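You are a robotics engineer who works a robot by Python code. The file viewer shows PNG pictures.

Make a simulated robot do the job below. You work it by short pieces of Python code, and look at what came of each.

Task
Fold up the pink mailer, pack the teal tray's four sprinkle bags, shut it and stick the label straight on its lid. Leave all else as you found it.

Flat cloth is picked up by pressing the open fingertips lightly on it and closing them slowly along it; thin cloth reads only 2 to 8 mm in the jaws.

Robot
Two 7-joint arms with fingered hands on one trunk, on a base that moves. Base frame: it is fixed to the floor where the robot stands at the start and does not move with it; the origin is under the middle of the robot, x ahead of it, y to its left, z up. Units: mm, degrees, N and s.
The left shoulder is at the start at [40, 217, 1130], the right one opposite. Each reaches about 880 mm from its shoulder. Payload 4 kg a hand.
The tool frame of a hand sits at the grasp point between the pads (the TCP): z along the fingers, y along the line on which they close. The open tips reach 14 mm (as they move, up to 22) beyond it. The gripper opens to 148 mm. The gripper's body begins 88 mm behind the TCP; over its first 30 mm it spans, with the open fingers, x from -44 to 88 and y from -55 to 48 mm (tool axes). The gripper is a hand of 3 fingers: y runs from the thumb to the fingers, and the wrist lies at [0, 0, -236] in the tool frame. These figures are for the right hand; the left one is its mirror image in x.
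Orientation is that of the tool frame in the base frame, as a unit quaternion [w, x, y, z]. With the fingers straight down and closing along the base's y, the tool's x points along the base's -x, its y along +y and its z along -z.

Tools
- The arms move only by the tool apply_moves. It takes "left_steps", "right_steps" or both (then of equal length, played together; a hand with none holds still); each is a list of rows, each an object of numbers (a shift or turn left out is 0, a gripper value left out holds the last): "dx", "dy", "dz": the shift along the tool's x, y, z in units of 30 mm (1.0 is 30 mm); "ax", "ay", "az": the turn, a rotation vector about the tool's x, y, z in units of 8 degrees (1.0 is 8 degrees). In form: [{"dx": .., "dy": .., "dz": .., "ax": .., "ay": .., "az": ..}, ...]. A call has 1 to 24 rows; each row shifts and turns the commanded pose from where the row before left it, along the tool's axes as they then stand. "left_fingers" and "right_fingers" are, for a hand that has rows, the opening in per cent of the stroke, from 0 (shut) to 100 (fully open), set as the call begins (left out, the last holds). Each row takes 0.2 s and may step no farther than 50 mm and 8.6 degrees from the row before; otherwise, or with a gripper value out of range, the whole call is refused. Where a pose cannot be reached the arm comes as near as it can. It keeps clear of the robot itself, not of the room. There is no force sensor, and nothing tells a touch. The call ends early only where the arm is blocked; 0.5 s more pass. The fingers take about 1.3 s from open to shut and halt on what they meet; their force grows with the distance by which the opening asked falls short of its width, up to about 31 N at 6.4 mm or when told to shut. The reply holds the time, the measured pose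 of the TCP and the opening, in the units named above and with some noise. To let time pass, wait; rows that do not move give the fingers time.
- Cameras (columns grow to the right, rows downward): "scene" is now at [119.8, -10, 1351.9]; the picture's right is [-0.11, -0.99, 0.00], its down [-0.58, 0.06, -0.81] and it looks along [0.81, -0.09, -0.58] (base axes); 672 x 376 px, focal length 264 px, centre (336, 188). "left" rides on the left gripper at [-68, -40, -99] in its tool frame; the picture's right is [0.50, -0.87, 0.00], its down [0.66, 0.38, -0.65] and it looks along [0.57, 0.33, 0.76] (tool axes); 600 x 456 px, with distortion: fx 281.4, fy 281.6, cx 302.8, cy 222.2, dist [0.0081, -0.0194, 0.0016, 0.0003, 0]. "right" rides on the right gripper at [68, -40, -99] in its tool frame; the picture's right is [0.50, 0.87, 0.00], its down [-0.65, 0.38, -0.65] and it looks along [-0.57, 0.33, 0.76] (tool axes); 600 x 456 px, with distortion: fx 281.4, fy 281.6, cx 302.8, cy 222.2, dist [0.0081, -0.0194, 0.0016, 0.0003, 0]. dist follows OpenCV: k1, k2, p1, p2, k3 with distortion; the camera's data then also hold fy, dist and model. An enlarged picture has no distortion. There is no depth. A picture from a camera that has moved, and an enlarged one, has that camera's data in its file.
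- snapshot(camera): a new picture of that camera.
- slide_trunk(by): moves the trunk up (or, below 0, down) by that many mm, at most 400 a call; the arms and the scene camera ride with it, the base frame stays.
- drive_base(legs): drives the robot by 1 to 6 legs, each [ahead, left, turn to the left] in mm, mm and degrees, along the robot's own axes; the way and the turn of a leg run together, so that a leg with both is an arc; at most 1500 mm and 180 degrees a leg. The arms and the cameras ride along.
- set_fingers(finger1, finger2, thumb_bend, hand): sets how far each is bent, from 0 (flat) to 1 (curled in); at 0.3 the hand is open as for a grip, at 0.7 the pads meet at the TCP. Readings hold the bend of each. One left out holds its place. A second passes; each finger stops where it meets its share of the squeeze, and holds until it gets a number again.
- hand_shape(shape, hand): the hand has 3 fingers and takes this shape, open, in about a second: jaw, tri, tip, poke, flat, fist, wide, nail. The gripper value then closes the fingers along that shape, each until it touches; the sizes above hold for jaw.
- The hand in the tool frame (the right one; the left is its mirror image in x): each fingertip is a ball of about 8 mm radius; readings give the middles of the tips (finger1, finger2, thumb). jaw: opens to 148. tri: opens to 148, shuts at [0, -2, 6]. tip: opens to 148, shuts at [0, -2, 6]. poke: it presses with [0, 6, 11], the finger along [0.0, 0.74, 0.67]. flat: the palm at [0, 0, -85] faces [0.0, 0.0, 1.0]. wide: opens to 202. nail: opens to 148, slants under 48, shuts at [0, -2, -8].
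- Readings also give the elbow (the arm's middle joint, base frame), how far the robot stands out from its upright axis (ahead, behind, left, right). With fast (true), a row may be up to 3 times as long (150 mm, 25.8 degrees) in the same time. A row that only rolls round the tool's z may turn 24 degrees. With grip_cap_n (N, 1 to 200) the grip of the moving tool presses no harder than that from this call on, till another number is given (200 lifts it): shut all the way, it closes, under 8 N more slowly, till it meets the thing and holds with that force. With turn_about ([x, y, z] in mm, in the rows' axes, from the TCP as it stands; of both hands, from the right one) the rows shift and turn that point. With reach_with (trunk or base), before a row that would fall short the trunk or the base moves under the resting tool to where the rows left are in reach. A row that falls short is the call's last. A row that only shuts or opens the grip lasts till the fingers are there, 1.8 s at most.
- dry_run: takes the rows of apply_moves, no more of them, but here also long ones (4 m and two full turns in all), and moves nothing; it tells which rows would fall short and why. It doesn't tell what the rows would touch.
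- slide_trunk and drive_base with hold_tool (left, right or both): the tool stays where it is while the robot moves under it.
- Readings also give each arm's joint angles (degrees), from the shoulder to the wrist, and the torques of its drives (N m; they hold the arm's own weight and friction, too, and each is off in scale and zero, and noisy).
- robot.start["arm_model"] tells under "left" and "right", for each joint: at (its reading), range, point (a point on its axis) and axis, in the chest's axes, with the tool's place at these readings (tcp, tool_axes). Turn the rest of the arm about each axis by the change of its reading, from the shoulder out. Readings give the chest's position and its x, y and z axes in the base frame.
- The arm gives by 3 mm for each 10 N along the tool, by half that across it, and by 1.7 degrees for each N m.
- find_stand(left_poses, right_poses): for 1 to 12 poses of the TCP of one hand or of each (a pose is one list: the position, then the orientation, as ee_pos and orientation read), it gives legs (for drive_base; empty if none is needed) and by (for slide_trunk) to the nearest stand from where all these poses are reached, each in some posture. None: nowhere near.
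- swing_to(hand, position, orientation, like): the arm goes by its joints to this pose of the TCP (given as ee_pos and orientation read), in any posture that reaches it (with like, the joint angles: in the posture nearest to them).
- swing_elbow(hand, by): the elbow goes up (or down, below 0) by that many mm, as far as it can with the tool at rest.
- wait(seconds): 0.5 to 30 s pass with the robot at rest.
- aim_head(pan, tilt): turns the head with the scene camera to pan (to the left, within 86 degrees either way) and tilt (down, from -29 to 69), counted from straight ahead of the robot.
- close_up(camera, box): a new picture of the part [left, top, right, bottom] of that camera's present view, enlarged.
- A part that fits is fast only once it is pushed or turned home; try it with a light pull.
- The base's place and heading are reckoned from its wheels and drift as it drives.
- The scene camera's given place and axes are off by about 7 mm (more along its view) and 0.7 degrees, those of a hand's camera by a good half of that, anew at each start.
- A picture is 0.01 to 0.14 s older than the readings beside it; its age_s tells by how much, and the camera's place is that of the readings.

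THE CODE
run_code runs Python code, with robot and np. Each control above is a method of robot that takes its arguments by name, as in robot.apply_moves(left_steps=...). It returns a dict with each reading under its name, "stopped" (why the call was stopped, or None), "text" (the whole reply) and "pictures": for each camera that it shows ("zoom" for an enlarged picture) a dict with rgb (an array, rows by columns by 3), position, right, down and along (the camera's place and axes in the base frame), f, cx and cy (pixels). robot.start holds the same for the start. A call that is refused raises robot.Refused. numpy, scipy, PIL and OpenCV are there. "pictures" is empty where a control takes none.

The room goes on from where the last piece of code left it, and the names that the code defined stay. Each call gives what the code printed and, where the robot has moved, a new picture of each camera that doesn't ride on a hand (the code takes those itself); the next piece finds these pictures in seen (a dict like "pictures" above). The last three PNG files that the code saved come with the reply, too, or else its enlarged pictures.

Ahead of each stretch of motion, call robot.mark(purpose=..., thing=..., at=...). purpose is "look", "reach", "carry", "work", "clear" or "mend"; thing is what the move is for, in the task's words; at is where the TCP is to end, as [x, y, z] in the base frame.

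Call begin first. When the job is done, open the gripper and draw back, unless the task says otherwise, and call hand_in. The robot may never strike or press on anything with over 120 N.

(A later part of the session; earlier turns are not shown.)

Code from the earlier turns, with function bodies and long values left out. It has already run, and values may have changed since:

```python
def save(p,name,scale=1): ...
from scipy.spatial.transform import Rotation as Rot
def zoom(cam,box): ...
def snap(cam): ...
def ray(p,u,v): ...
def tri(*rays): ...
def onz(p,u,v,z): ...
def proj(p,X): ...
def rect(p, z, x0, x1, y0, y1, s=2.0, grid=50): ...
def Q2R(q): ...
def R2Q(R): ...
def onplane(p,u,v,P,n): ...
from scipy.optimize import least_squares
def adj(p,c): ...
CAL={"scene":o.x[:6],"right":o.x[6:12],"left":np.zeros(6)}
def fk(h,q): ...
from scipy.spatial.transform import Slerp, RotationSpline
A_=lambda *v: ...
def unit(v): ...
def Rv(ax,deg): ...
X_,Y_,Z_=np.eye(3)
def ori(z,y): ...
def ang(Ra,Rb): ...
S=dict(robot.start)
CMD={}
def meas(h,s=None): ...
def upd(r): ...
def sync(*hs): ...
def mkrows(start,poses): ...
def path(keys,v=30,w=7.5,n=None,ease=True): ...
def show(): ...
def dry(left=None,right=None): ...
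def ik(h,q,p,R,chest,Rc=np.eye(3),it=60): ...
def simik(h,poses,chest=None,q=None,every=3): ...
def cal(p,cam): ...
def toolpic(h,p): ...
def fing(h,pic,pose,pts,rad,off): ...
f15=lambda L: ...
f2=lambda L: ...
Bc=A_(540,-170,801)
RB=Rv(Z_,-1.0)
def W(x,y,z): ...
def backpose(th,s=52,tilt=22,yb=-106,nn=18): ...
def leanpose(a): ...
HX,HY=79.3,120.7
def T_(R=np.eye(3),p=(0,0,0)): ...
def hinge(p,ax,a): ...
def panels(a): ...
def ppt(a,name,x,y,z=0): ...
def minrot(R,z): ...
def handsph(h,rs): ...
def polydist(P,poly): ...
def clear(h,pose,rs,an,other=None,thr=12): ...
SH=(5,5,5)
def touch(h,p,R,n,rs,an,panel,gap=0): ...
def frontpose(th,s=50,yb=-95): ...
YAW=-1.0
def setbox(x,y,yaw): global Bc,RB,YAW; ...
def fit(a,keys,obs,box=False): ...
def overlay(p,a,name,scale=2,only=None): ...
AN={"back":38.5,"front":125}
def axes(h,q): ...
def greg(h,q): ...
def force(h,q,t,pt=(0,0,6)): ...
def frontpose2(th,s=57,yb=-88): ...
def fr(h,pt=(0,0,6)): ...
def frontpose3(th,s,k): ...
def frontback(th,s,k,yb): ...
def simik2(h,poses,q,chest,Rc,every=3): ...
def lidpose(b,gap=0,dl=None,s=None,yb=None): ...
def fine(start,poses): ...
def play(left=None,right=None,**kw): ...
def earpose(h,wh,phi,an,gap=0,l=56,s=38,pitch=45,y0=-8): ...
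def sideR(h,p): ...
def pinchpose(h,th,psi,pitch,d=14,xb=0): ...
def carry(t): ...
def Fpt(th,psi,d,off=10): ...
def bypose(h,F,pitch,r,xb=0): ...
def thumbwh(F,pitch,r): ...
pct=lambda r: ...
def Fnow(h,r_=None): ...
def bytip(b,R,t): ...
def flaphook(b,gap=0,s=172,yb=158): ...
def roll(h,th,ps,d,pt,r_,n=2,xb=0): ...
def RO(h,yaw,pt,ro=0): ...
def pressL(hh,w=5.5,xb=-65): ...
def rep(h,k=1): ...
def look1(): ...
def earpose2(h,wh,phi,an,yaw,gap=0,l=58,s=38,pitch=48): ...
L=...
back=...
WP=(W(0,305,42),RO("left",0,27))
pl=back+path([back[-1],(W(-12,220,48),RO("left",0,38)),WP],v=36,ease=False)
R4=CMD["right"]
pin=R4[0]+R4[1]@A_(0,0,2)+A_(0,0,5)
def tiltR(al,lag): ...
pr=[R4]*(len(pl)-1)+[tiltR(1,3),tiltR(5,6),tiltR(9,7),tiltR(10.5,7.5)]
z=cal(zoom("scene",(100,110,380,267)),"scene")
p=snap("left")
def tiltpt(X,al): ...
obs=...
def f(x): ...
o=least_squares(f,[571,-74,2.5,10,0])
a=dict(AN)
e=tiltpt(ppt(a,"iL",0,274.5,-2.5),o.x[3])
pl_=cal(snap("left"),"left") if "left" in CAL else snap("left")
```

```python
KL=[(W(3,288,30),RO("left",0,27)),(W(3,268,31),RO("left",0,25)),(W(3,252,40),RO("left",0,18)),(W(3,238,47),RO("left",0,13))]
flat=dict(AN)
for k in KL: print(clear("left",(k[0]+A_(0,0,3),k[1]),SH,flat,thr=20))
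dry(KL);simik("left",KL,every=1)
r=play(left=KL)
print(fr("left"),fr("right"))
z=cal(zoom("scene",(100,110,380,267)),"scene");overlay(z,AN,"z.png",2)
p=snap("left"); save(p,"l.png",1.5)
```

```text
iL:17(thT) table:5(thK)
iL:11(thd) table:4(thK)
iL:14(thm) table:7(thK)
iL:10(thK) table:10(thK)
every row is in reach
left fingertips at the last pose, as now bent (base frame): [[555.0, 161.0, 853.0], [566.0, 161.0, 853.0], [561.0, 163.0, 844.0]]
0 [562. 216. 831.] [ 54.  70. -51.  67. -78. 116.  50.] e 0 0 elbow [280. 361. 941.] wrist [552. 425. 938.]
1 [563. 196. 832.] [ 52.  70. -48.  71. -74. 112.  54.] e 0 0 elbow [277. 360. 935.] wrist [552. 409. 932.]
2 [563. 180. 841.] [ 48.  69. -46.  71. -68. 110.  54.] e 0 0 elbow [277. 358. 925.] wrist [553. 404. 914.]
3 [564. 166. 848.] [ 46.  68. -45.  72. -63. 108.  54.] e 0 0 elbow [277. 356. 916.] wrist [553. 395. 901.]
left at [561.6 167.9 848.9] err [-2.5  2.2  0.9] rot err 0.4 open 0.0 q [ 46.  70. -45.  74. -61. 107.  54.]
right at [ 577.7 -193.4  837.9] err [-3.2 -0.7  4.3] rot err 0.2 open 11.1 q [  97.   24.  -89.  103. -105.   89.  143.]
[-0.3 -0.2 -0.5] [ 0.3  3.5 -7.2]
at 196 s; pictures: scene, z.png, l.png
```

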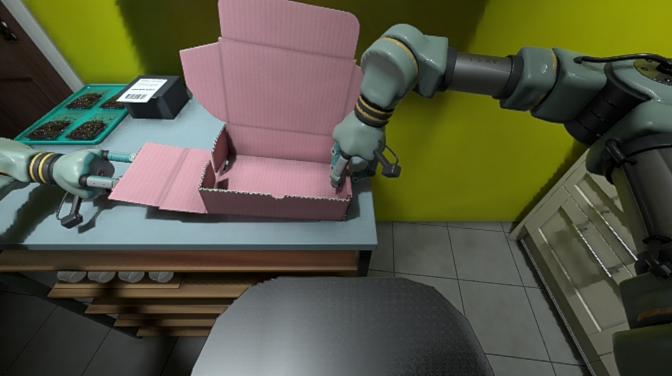

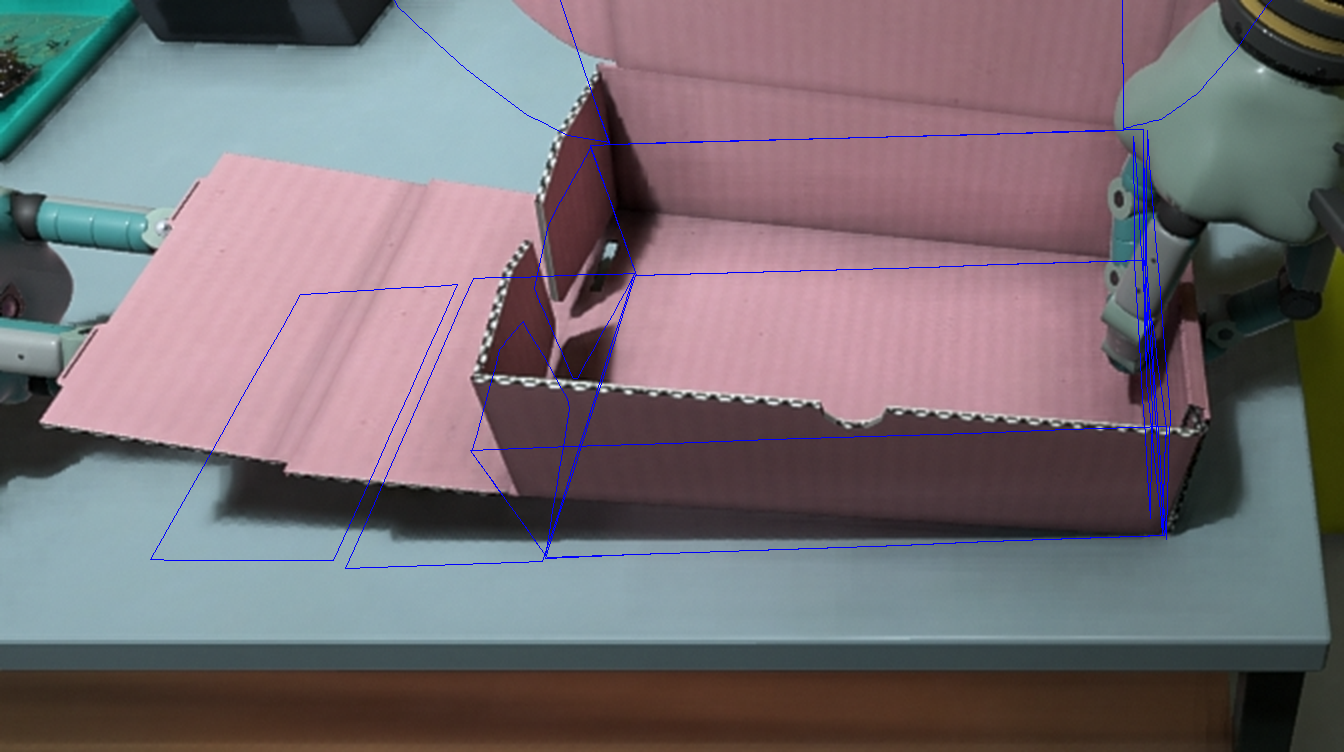

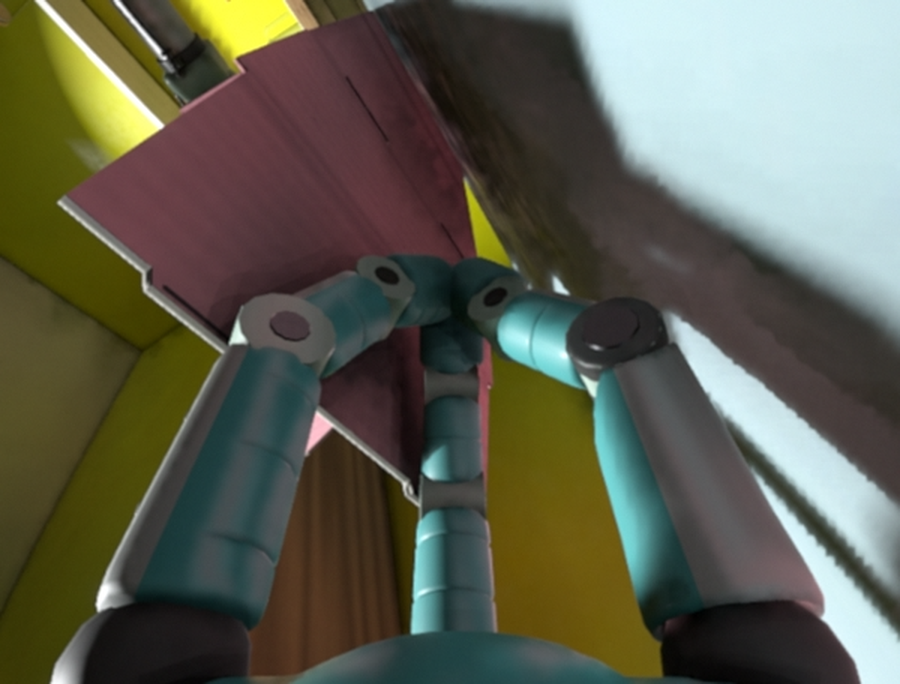

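```python
P,R=CMD["right"]
up=Rv(RB@X_,9)@Z_
Rf=Rv(RB@X_,12)@sideR("right",90)
robot.mark(purpose="reach",thing="pink mailer's floor, to hold it",at=list(W(0,-25,8)))
A1=(P+up*4,R);A2=(P+up*40+A_(0,1,0),Rf);A3=(P+up*72+A_(0,3,0),Rf)
r=play(right=[A1,A1,A2,A3],rf=pct(26),quiet=True)
z=cal(zoom("scene",(100,110,380,267)),"scene");overlay(z,AN,"z0.png",2)
pr=path([A3,(W(0,-65,105),Rf),(W(0,-28,70),Rf),(W(0,-25,36),Rf)],v=34)+[(W(0,-25,h_),Rf) for h_ in (24,14,7)]
for a in pr[:6]: print(RB.T@(a[0]-Bc),clear("right",a,(15,15,15),AN))
r=play(right=pr,rf=0,grip_cap_n=200)
print(fr("left"),fr("right"))
a=dict(AN);a["oL"]=30
z=cal(zoom("scene",(100,110,380,267)),"scene");overlay(z,a,"z.png",2)
p=snap("left"); save(p,"l.png",1.5)
```

```text
[   1.7 -112.4  104.4] oR:8(thT) iR:11(thT)
[  0.4 -82.2 105. ] 
[ -0.1 -55.7 102.6] 
[ -0.  -31.7  79.4] 
[  0.  -25.7  52.1] 
[  0. -25.  36.] 
left at [559.9 167.7 849.1] err [-4.2  2.   1.1] rot err 0.4 open 0.0 q [ 46.  70. -45.  73. -62. 108.  54.]
right at [ 570.1 -100.5  830.8] err [-3.8 -3.4 22.8] rot err 0.8 open 31.1 q [ 100.    6.  -92.   91. -107.   92.  145.]
[ 1.3 -0.9 -0.2] [  4.3  16.2 -43.8]
at 200 s; pictures: scene, z0.png, z.png, l.png
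```

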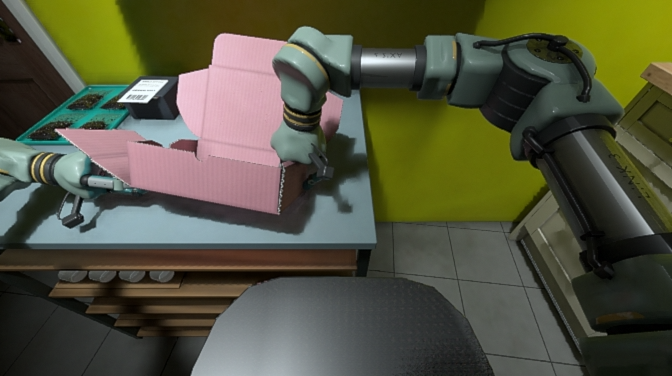

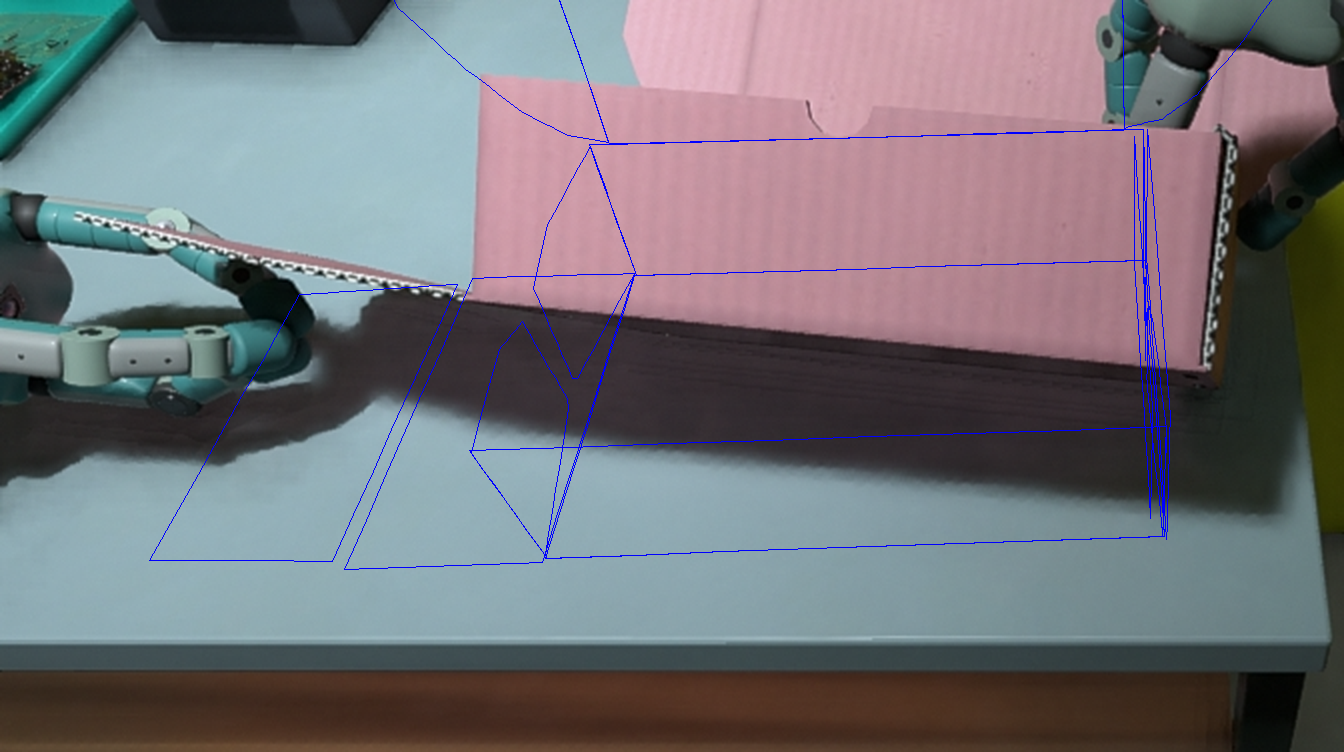

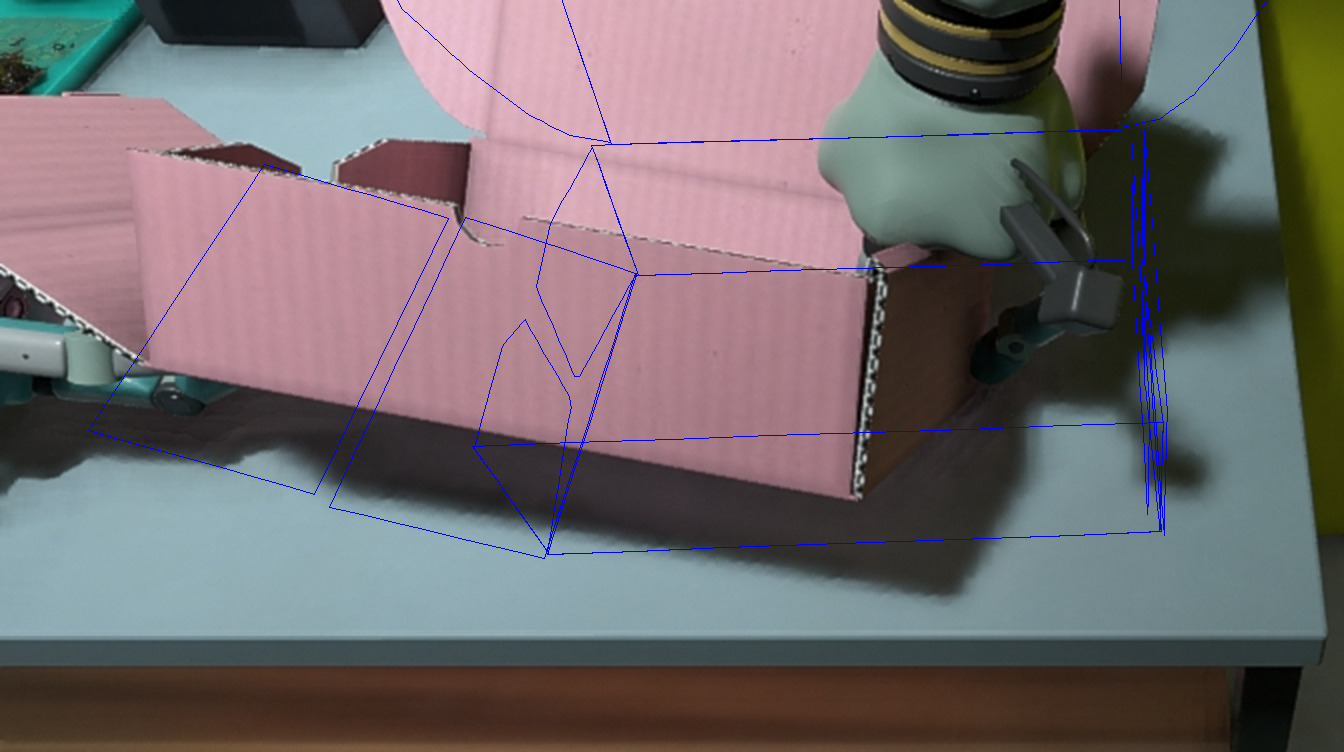

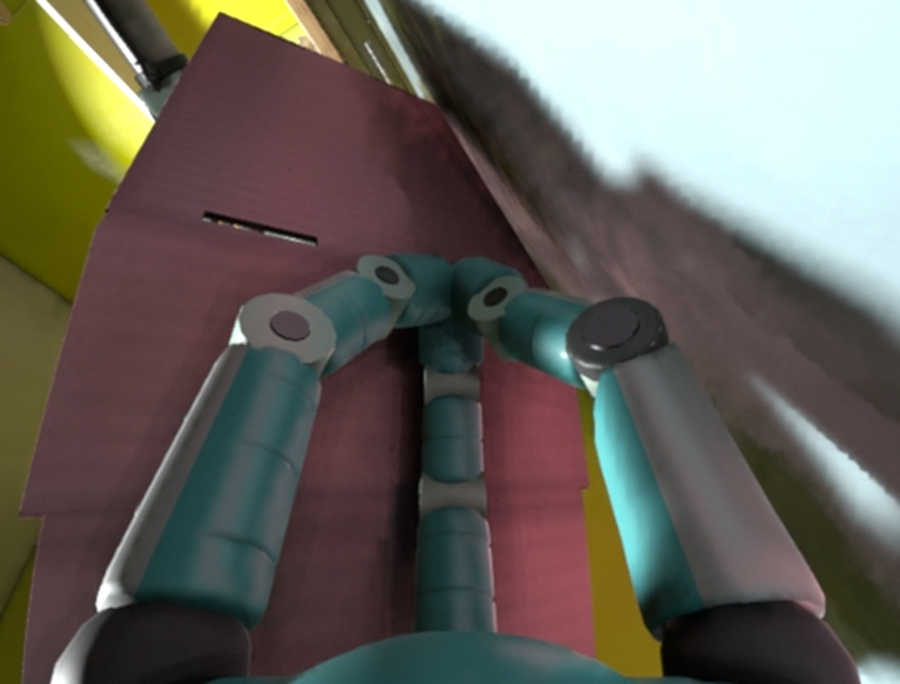

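```python
print(S["right_fingertips"],S["right_bend"],S["left_fingertips"])
ps=cal(snap("scene"),"scene");save(ps,"s.png",2)
p=snap("right"); p["rgb"]=np.clip((p["rgb"]/255.)**0.7*255,0,255).astype(np.uint8);save(p,"r.png",1.5)
z=cal(zoom("scene",(240,110,360,230)),"scene");save(z,"z.png",1.5)
```

```text
[[2.7, 8.2, 0.2], [-5.9, 5.8, 0.2], [-0.3, -21.8, 1.8]] [0.72, 0.72, 0.59] [[-6.0, 4.0, 4.9], [5.0, 3.9, 6.1], [0.2, -5.3, 6.2]]
at 200 s; pictures: s.png, r.png, z.png
```

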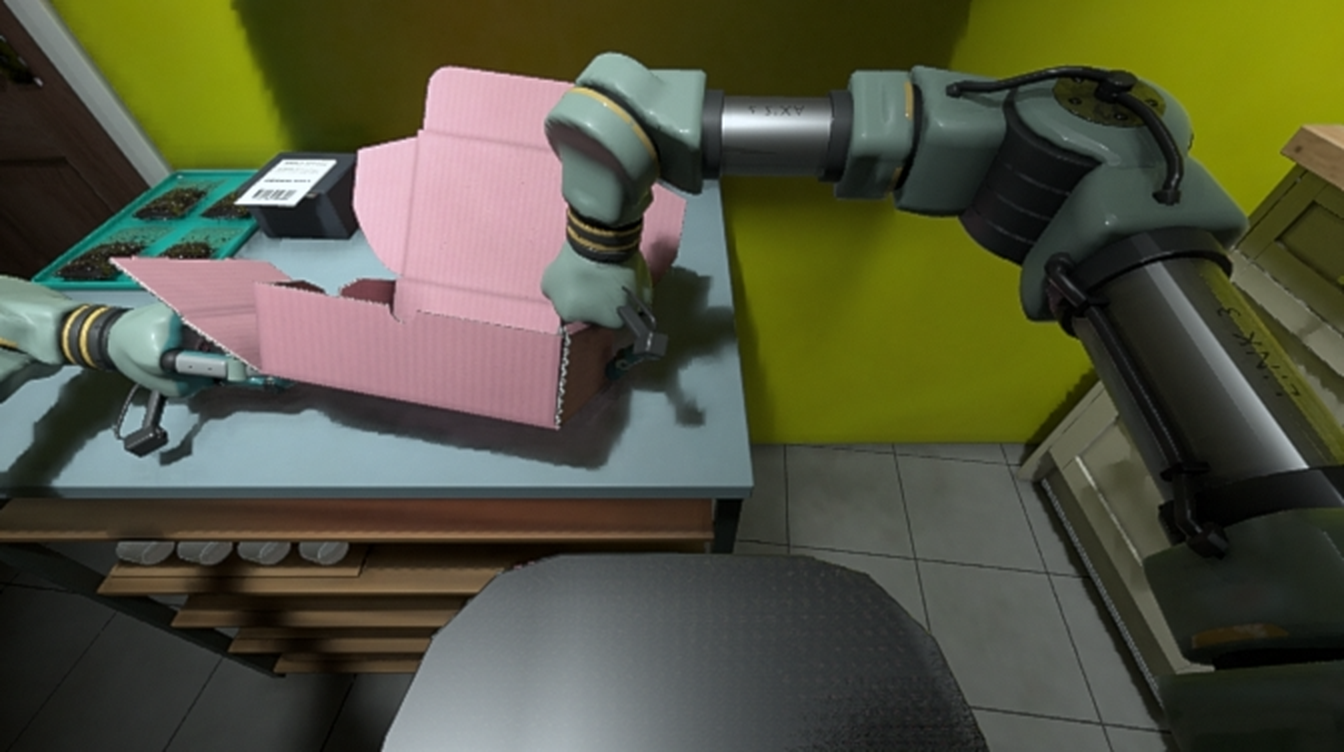

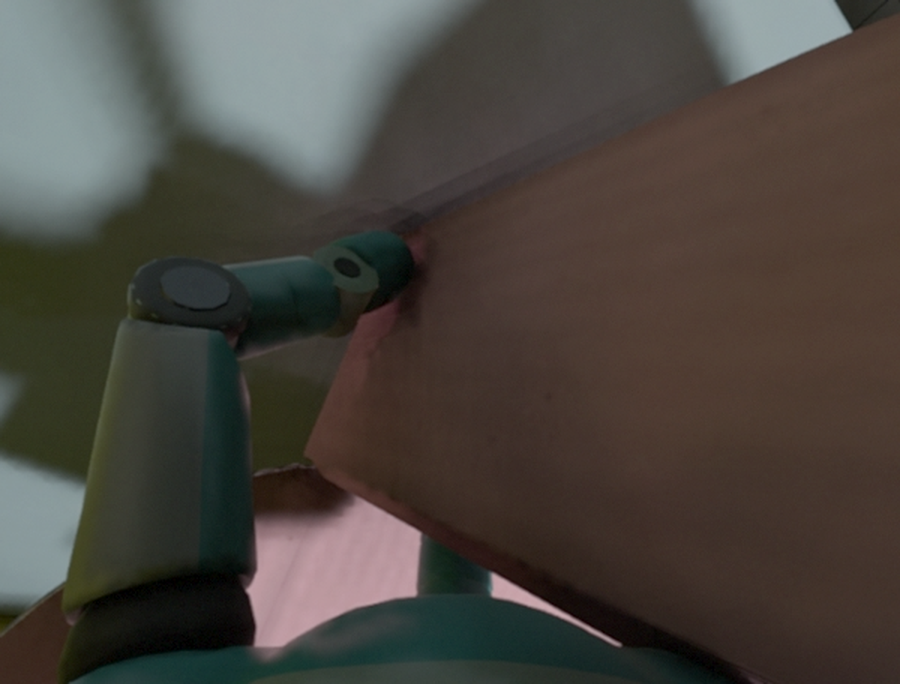

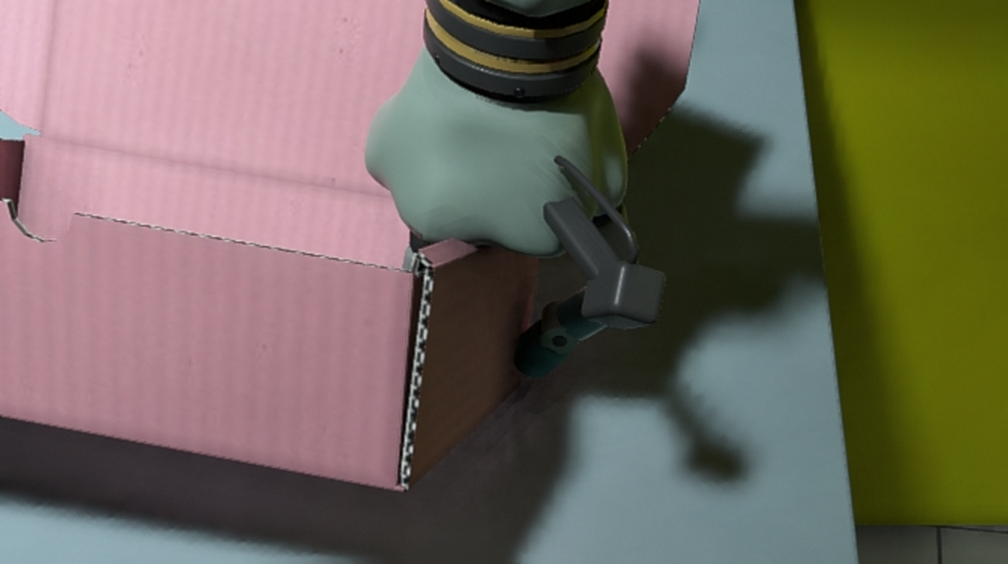

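```python
pr_=snap("right");pr_=cal(pr_,"right") if "right" in CAL else pr_
pl_=snap("left");pl_=cal(pl_,"left") if "left" in CAL else pl_
z=cal(zoom("scene",(100,110,380,267)),"scene")
obs=[(z,2,"front",-HX-73.5,120,130,150),(z,2,"front",-HX-73.5,-120,868,276),(z,2,"base",-HX,-HY,853,497),(z,2,"base",-HX,HY,146,362),(z,2,"back",HX+73,120,471,141),
 (ps,2,"iL",-73.5,274.5,111,258),(ps,2,"iL",73.5,274.5,269,262),(ps,2,"lid",HX+73+154,111.5,420,131),(ps,2,"dR",HX+73+125,-175.5,686,198),(pr_,1.5,"oR",81,-197,305,457),(pl_,1.5,"base",-HX,-HY,436,103)]
def setbox6(c,rv):
    global Bc,RB,YAW
    Bc=np.array(c,float);RB=Rot.from_rotvec(np.radians(rv)).as_matrix();YAW=np.degrees(np.arctan2(RB[1,0],RB[0,0]))
def fit6(obs,x0,keys,a):
    def f(x):
        setbox6(x[:3],x[3:6]);b=dict(a);b.update(zip(keys,x[6:]))
        return np.concatenate([(proj(p,ppt(b,n,px,py))[0]+.5)*sc-(u,v) for p,sc,n,px,py,u,v in obs])
    o=least_squares(f,list(x0)+[a.get(k,0) for k in keys],loss="soft_l1",f_scale=4);f(o.x);a.update(zip(keys,map(float,o.x[6:])));print(o.x,o.fun.round(0));return o.x
AN.update(oR=90,iR=180,oL=15)
x6=fit6(obs[:-1],[520,30,870,10,35,0],["oL","back"],AN)
overlay(ps,AN,"s.png",2)
print(RB.round(2))
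for h in ("left","right"):
    P,R=meas(h);print(h,[ (RB.T@(P+R@np.array(t)-Bc)).round(0) for t in S[h+"_fingertips"]]);print(clear(h,(P,R),SH if h=="left" else (8,8,21),AN,thr=10))
for c in [(-80,-123),(80,-123),(-80,121),(80,121)]: print(c,W(*c,-2))
print(ppt(AN,"iL",73.5,274.5),ppt(AN,"iL",-73.5,274.5),ppt(AN,"tuck",HX+73+154+68,0))
```

```text
[532.3  15.  852.1   6.7  36.1  -8.5  27.6  84.2] [ 5. -3. -0. -2. -4.  3.  1.  6. -2.  0. -2. -1. -2. -1. -1.  2.  0.  4. -2.  1.]
[[ 0.8  0.2  0.6]
 [-0.1  1.  -0.1]
 [-0.6  0.1  0.8]]
left [array([  3., 148., -10.]), array([ 12., 149.,  -4.]), array([ 13., 150., -14.])]
oL:-2(f2K) iL:-2(f2K) table:8(thK)
right [array([  51., -101.,   21.]), array([  58., -101.,   26.]), array([  61., -129.,   22.])]
base:3(f1T) back:8(f2T) feR:0(f1p) beR:-3(thT) oR:-5(thT) iR:-6(f1p)
(-80, -123) [446.1 -97.5 890.2]
(80, -123) [ 573.7 -113.7  795.1]
(-80, 121) [488.2 142.4 905.7]
(80, 121) [615.8 126.1 810.6]
[676.3 249.3 881.6] [559.  264.2 969. ] [ 789.   -41.1 1022.4]
at 200 s; pictures: s.png
```

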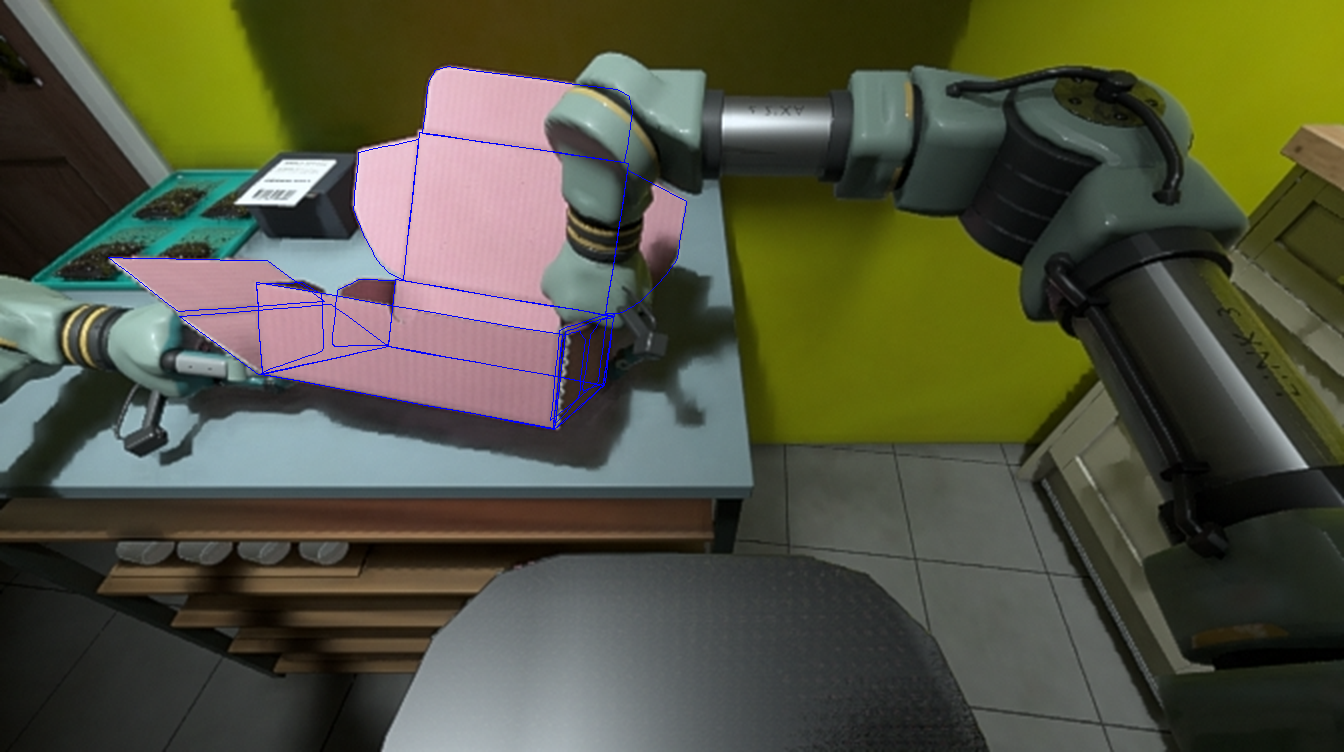

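```python
Pm,Rm_=meas("right");cor=W(80,-123,-2);cor[2]=799
ct=Rm_.T@(cor-Pm);print(ct)
Rv0=ori(A_(0,0,-1),Y_)
Rfin=Rv(X_,5)@Rv(Y_,-33)@Rv0
print(Rfin[:,2])
corF=A_(650,-178,799)
sl=Slerp([0,1],Rot.from_matrix(np.array([Rm_,Rfin])))
def recR(t,dz=0):
    R=sl([t]).as_matrix()[0];s=np.clip((t-.1)/.9,0,1);c=cor+(corF-cor)*s
    return c-R@ct+A_(0,0,dz),R
allp=[recR(t) for t in np.linspace(0,1,9)]
dry(right=allp);simik("right",allp,every=2)
robot.mark(purpose="mend",thing="pink mailer, set it upright again",at=list(allp[-1][0]))
r=play(right=[recR(0,-9),recR(.04,-1),recR(.14),recR(.27),recR(.4)])
print(fr("right"),S["right_fingertips"])
ps=cal(snap("scene"),"scene");save(ps,"s.png",2)
p=snap("right"); p["rgb"]=np.clip((p["rgb"]/255.)**0.7*255,0,255).astype(np.uint8);save(p,"r.png",1.2)
p=snap("left"); save(p,"l.png",1.2)
```

```text
[ -2.8 -19.4  28.6]
[ 0.5  0.1 -0.8]
every row is in reach
right fingertips at the last pose, as now bent (base frame): [[627.0, -153.0, 823.0], [635.0, -156.0, 827.0], [631.0, -183.0, 820.0]]
0 [ 570. -100.  831.] [  99.    6.  -93.   90. -107.   92.  144.] e 0 0 elbow [ 510. -420. 1066.] wrist [ 571. -147. 1062.]
2 [ 579. -110.  830.] [ 101.    7.  -95.   96. -114.   90.  152.] e 0 0 elbow [ 508. -427. 1076.] wrist [ 545. -151. 1059.]
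4 [ 596. -127.  828.] [ 102.    9.  -97.  101. -123.   89.  158.] e 0 0 elbow [ 506. -437. 1082.] wrist [ 529. -161. 1052.]
6 [ 614. -144.  826.] [ 103.   10. -100.  106. -132.   90.  163.] e 0 0 elbow [ 505. -445. 1084.] wrist [ 515. -170. 1038.]
8 [ 632. -161.  823.] [ 102.   11. -103.  109. -144.   93.  168.] e 0 0 elbow [ 505. -451. 1081.] wrist [ 504. -178. 1020.]
left at [561.7 168.6 848.1] err [-2.4  2.9  0.1] rot err 0.3 open 0.0 q [ 46.  70. -45.  74. -61. 107.  54.]
right at [ 585.6 -119.4  831.4] err [-3.6  1.   2.7] rot err 0.6 open 27.6 q [ 103.    9.  -96.  103. -119.   89.  158.]
[ 1.5 -0.4 -4.7] [[2.4, 8.7, 1.3], [-6.1, 6.1, 1.0], [0.3, -20.4, 3.1]]
at 201 s; pictures: scene, s.png, r.png, l.png
```

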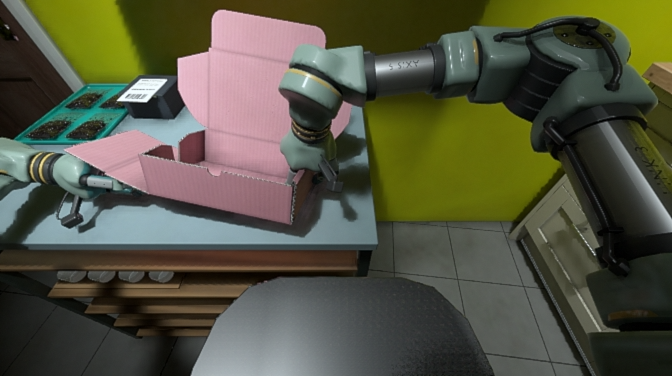

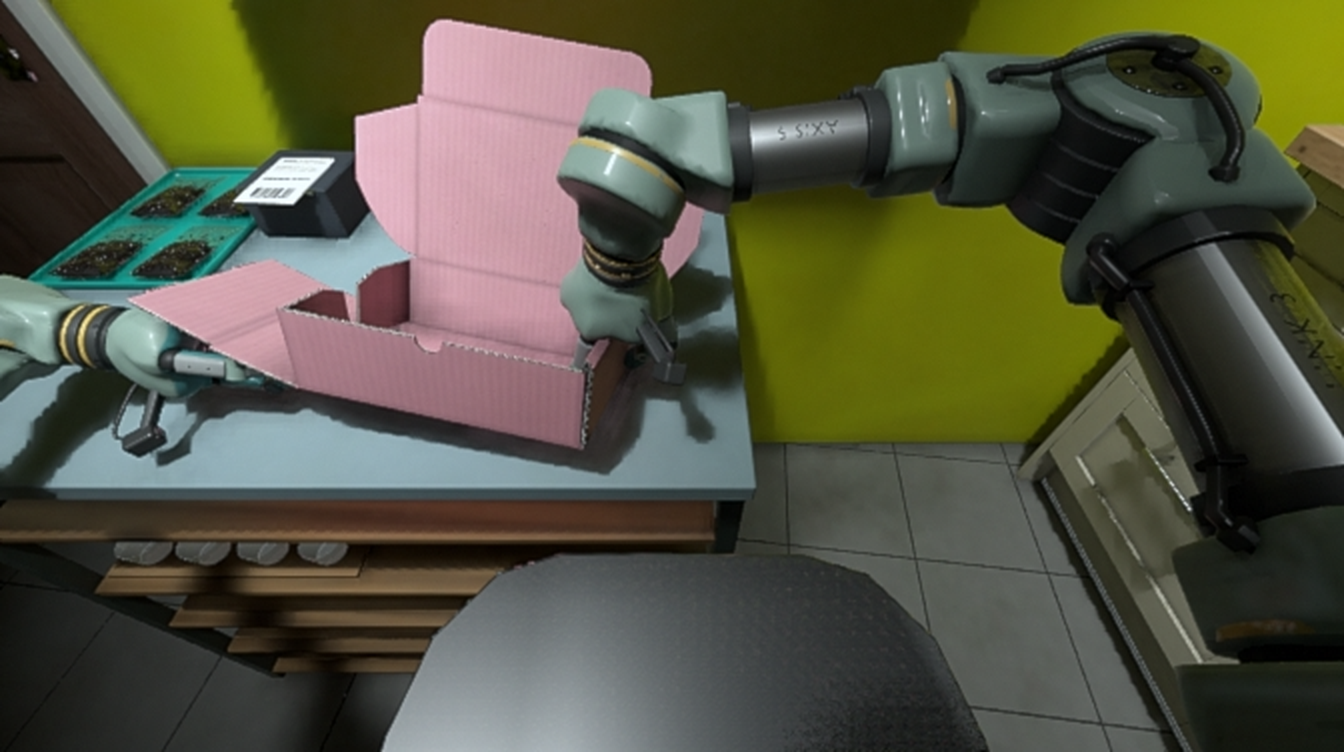

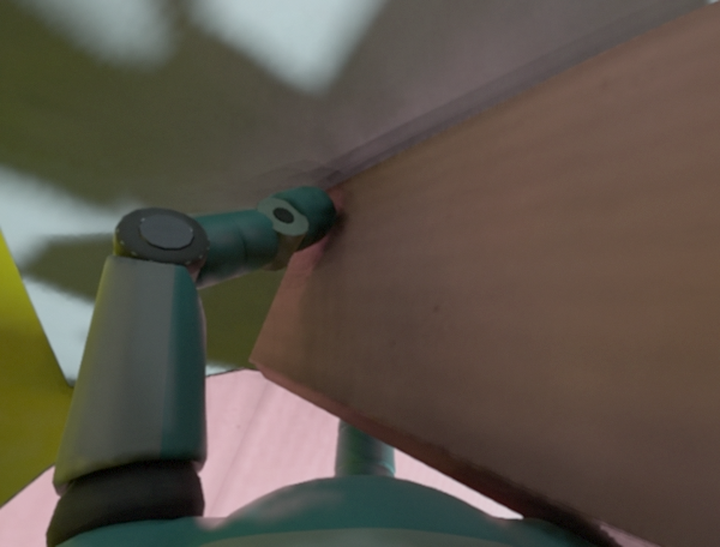

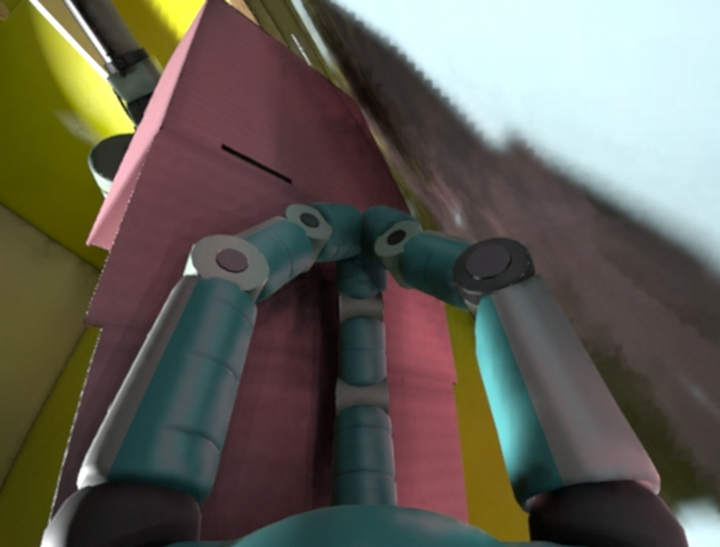

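```python
z=cal(zoom("scene",(50,0,380,240)),"scene");save(z,"z.png",2)
pr_=cal(snap("right"),"right") if "right" in CAL else snap("right")
obs=[(ps,2,"front",-HX-73.5,120,277,308),(ps,2,"front",-HX-73.5,-120,586,373),(ps,2,"base",-HX,-HY,580,448),(ps,2,"base",-HX,HY,297,388),(ps,2,"back",HX+73,120,410,257),
 (ps,2,"iL",-73.5,274.5,128,299),(ps,2,"iL",73.5,274.5,275,261),(ps,2,"lid",HX+73+154,111.5,419,96),(ps,2,"dL",HX+73+125,175.5,356,117),(pr_,1.2,"oR",81,-197,251,360)]
x6=fit6(obs,x6[:6],["oL","back"],AN)
overlay(ps,AN,"s.png",2)
print(RB.round(2))
for h in ("left","right"):
    P,R=meas(h);print(h,[ (RB.T@(P+R@np.array(t)-Bc)).round(0) for t in S[h+"_fingertips"]]);print(clear(h,(P,R),SH if h=="left" else (8,8,21),AN,thr=10))
for c in [(-80,-123),(80,-123),(-80,121),(80,121)]: print(c,W(*c,-2))
P,R=meas("right");gB=(RB.T@(P-Bc),RB.T@R);print(gB[0],gB[1].round(2))
```

```text
[548.2  -0.1 839.5   8.1  22.2  -9.4  16.3  85.1] [ 4. -2. -1. -0. -1.  3.  1. -1.  0.  1. -1.  1. -2. -1. -0.  1. -0.  1. -0.  1.]
[[ 0.9  0.2  0.4]
 [-0.1  1.  -0.2]
 [-0.4  0.1  0.9]]
left [array([-19., 162., -14.]), array([ -8., 163., -10.]), array([-10., 163., -21.])]
oL:1(f2m) iL:-4(f2K) table:7(thK)
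right [array([  50., -102.,   24.]), array([  57., -103.,   29.]), array([  59., -130.,   24.])]
base:6(f1T) back:9(f2T) feR:1(f1p) beR:-0(thT) oR:-2(thT) iR:-5(f1p)
(-80, -123) [ 451.6 -109.4  855.6]
(80, -123) [ 597.7 -130.4  793.7]
(-80, 121) [496.8 129.  881.3]
(80, 121) [642.9 108.  819.5]
[  53.  -110.5   26.3] [[-0.8 -0.2  0.6]
 [-0.2  1.   0.1]
 [-0.6 -0.  -0.8]]
at 201 s; pictures: z.png, s.png
```

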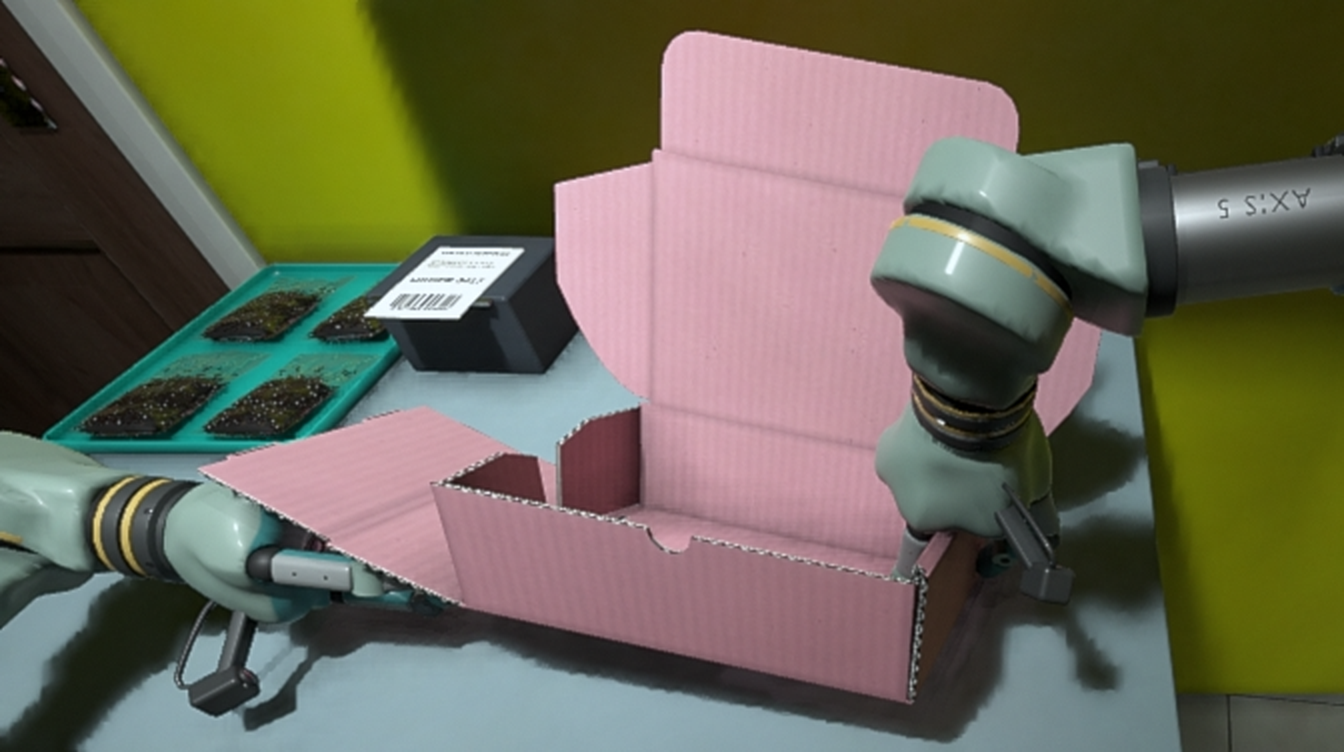

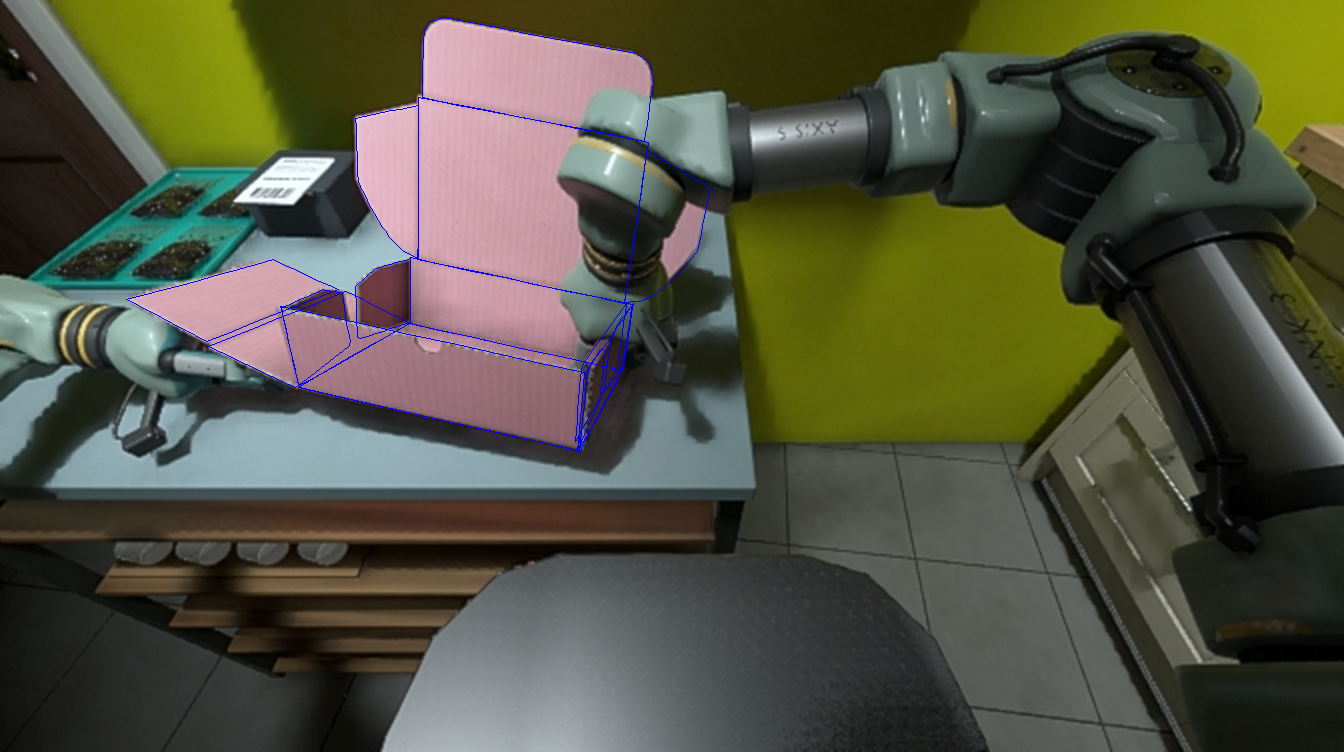

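```python
Pc,Rc=CMD["right"];cor0=Pc+Rc@ct;print(cor0)
def planrec(yaw,roll,corF):
    Rf_=Rv(Z_,yaw)@Rv(X_,roll)@Rv(Y_,1)@gB[1]
    sl=Slerp([0,1],Rot.from_matrix(np.array([Rc,Rf_])));out=[]
    for t in np.linspace(0,1,7)[1:]:
        R=sl([t]).as_matrix()[0];c=cor0+(corF-cor0)*t;out.append((c-R@ct,R))
    return out
for yaw in (0,-4):
    pr=planrec(yaw,1,A_(650,-183,799));dry(right=pr);simik("right",pr,every=5)
```

```text
[ 599.1 -135.2  799. ]
every row is in reach
right fingertips at the last pose, as now bent (base frame): [[622.0, -160.0, 819.0], [629.0, -161.0, 824.0], [632.0, -187.0, 819.0]]
0 [ 595. -128.  828.] [ 103.    9.  -98.  103. -122.   88.  157.] e 0 0 elbow [ 509. -438. 1088.] wrist [ 529. -162. 1051.]
5 [ 628. -168.  821.] [ 106.   13. -108.  114. -141.   85.  161.] e 0 0 elbow [ 502. -462. 1102.] wrist [ 500. -195. 1017.]
every row is in reach
right fingertips at the last pose, as now bent (base frame): [[623.0, -158.0, 819.0], [631.0, -160.0, 824.0], [632.0, -186.0, 819.0]]
0 [ 596. -128.  828.] [ 103.    9.  -98.  103. -122.   88.  157.] e 0 0 elbow [ 509. -437. 1087.] wrist [ 529. -161. 1051.]
5 [ 629. -166.  821.] [ 106.   11. -107.  113. -141.   88.  163.] e 0 0 elbow [ 504. -451. 1102.] wrist [ 499. -185. 1017.]
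at 201 s; pictures: scene
```

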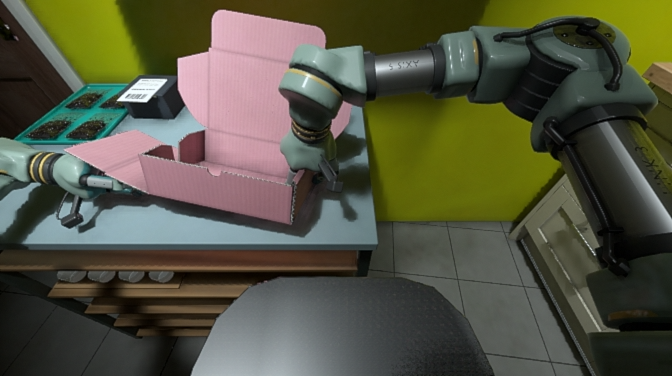

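```python
pr=planrec(0,1,A_(650,-181,800.5))
r=play(right=pr)
print(fr("right"),S["right_fingertips"])
setbox(570,-58,0);AN["oL"]=30
ps=cal(snap("scene"),"scene");overlay(ps,AN,"s.png",2)
p=snap("right"); p["rgb"]=np.clip((p["rgb"]/255.)**0.7*255,0,255).astype(np.uint8);save(p,"r.png",1.2)
p=snap("left"); save(p,"l.png",1.2)
```

```text
left at [561.7 168.8 847.8] err [-2.4  3.1 -0.2] rot err 0.3 open 0.0 q [ 46.  70. -45.  74. -61. 107.  54.]
right at [ 623.9 -164.1  825.5] err [-3.9  1.9  3.1] rot err 0.8 open 26.5 q [ 106.   13. -106.  116. -141.   86.  161.]
[ 0.2 -0.3 -2.9] [[2.4, 8.7, 1.3], [-6.1, 6.1, 1.0], [0.3, -20.4, 3.1]]
at 203 s; pictures: scene, s.png, r.png, l.png
```

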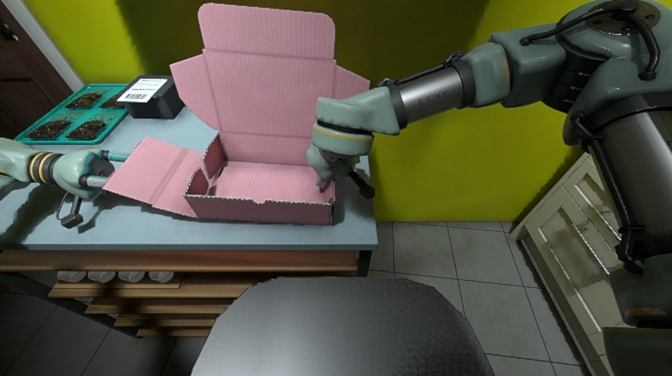

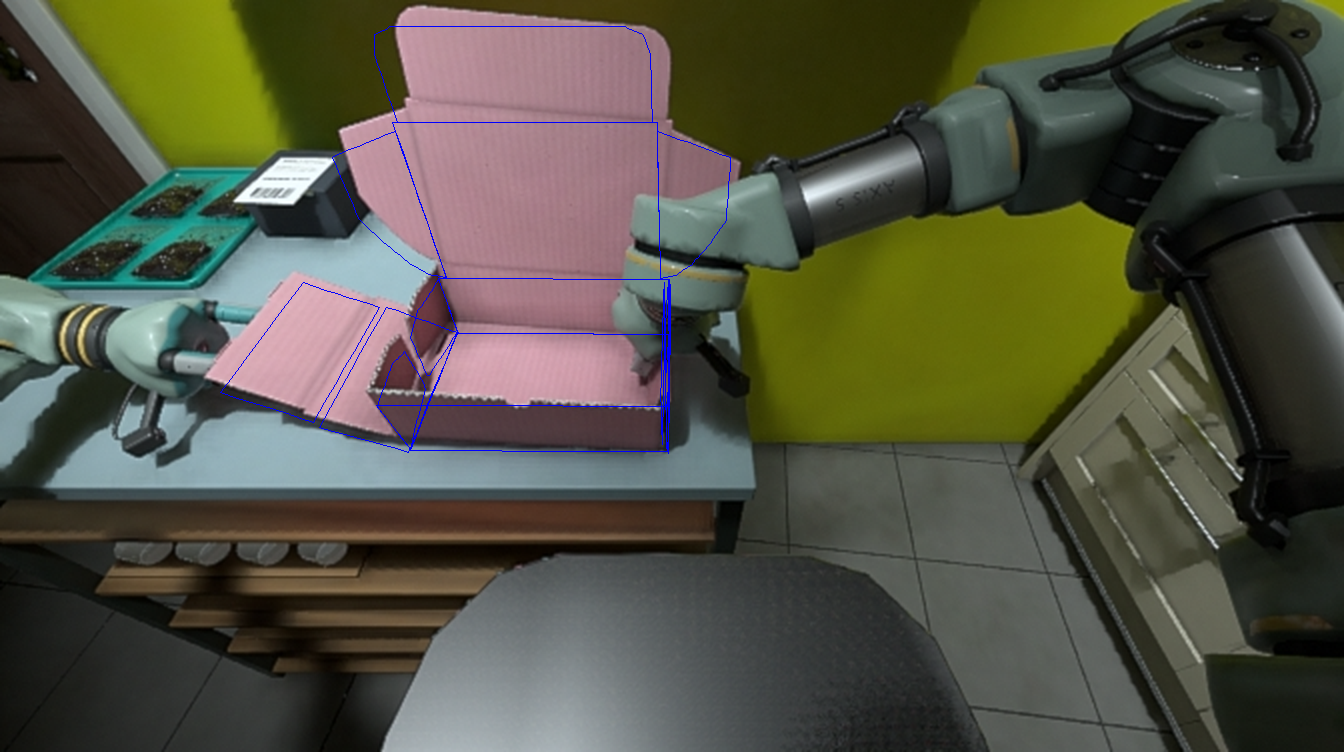

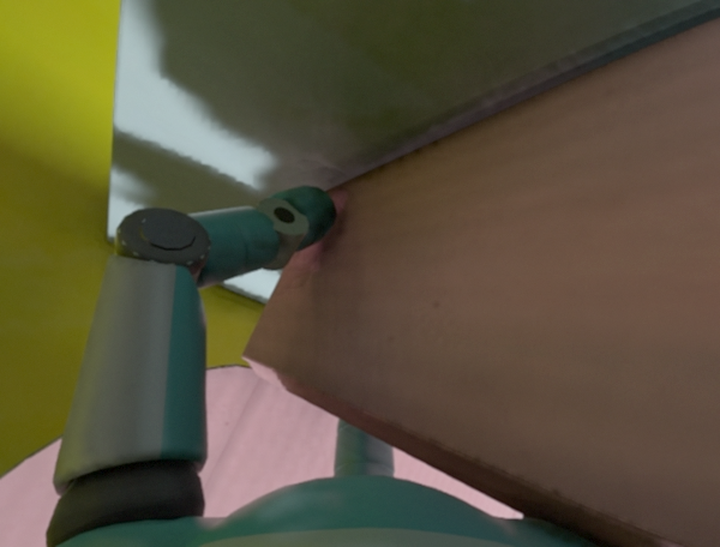

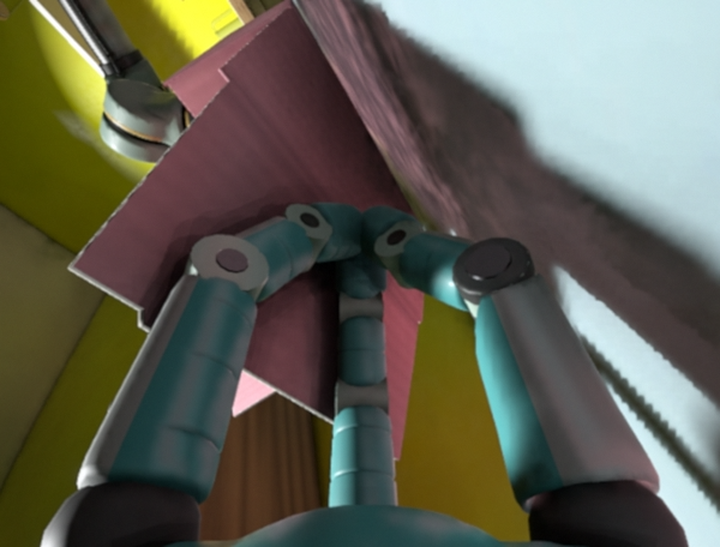

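```python
z=cal(zoom("scene",(90,110,370,267)),"scene")
overlay(z,AN,"z.png",2)
p=zoom("scene",(290,150,380,235));save(p,"z2.png",1.2)
```

```text
at 203 s; pictures: z.png, z2.png
```

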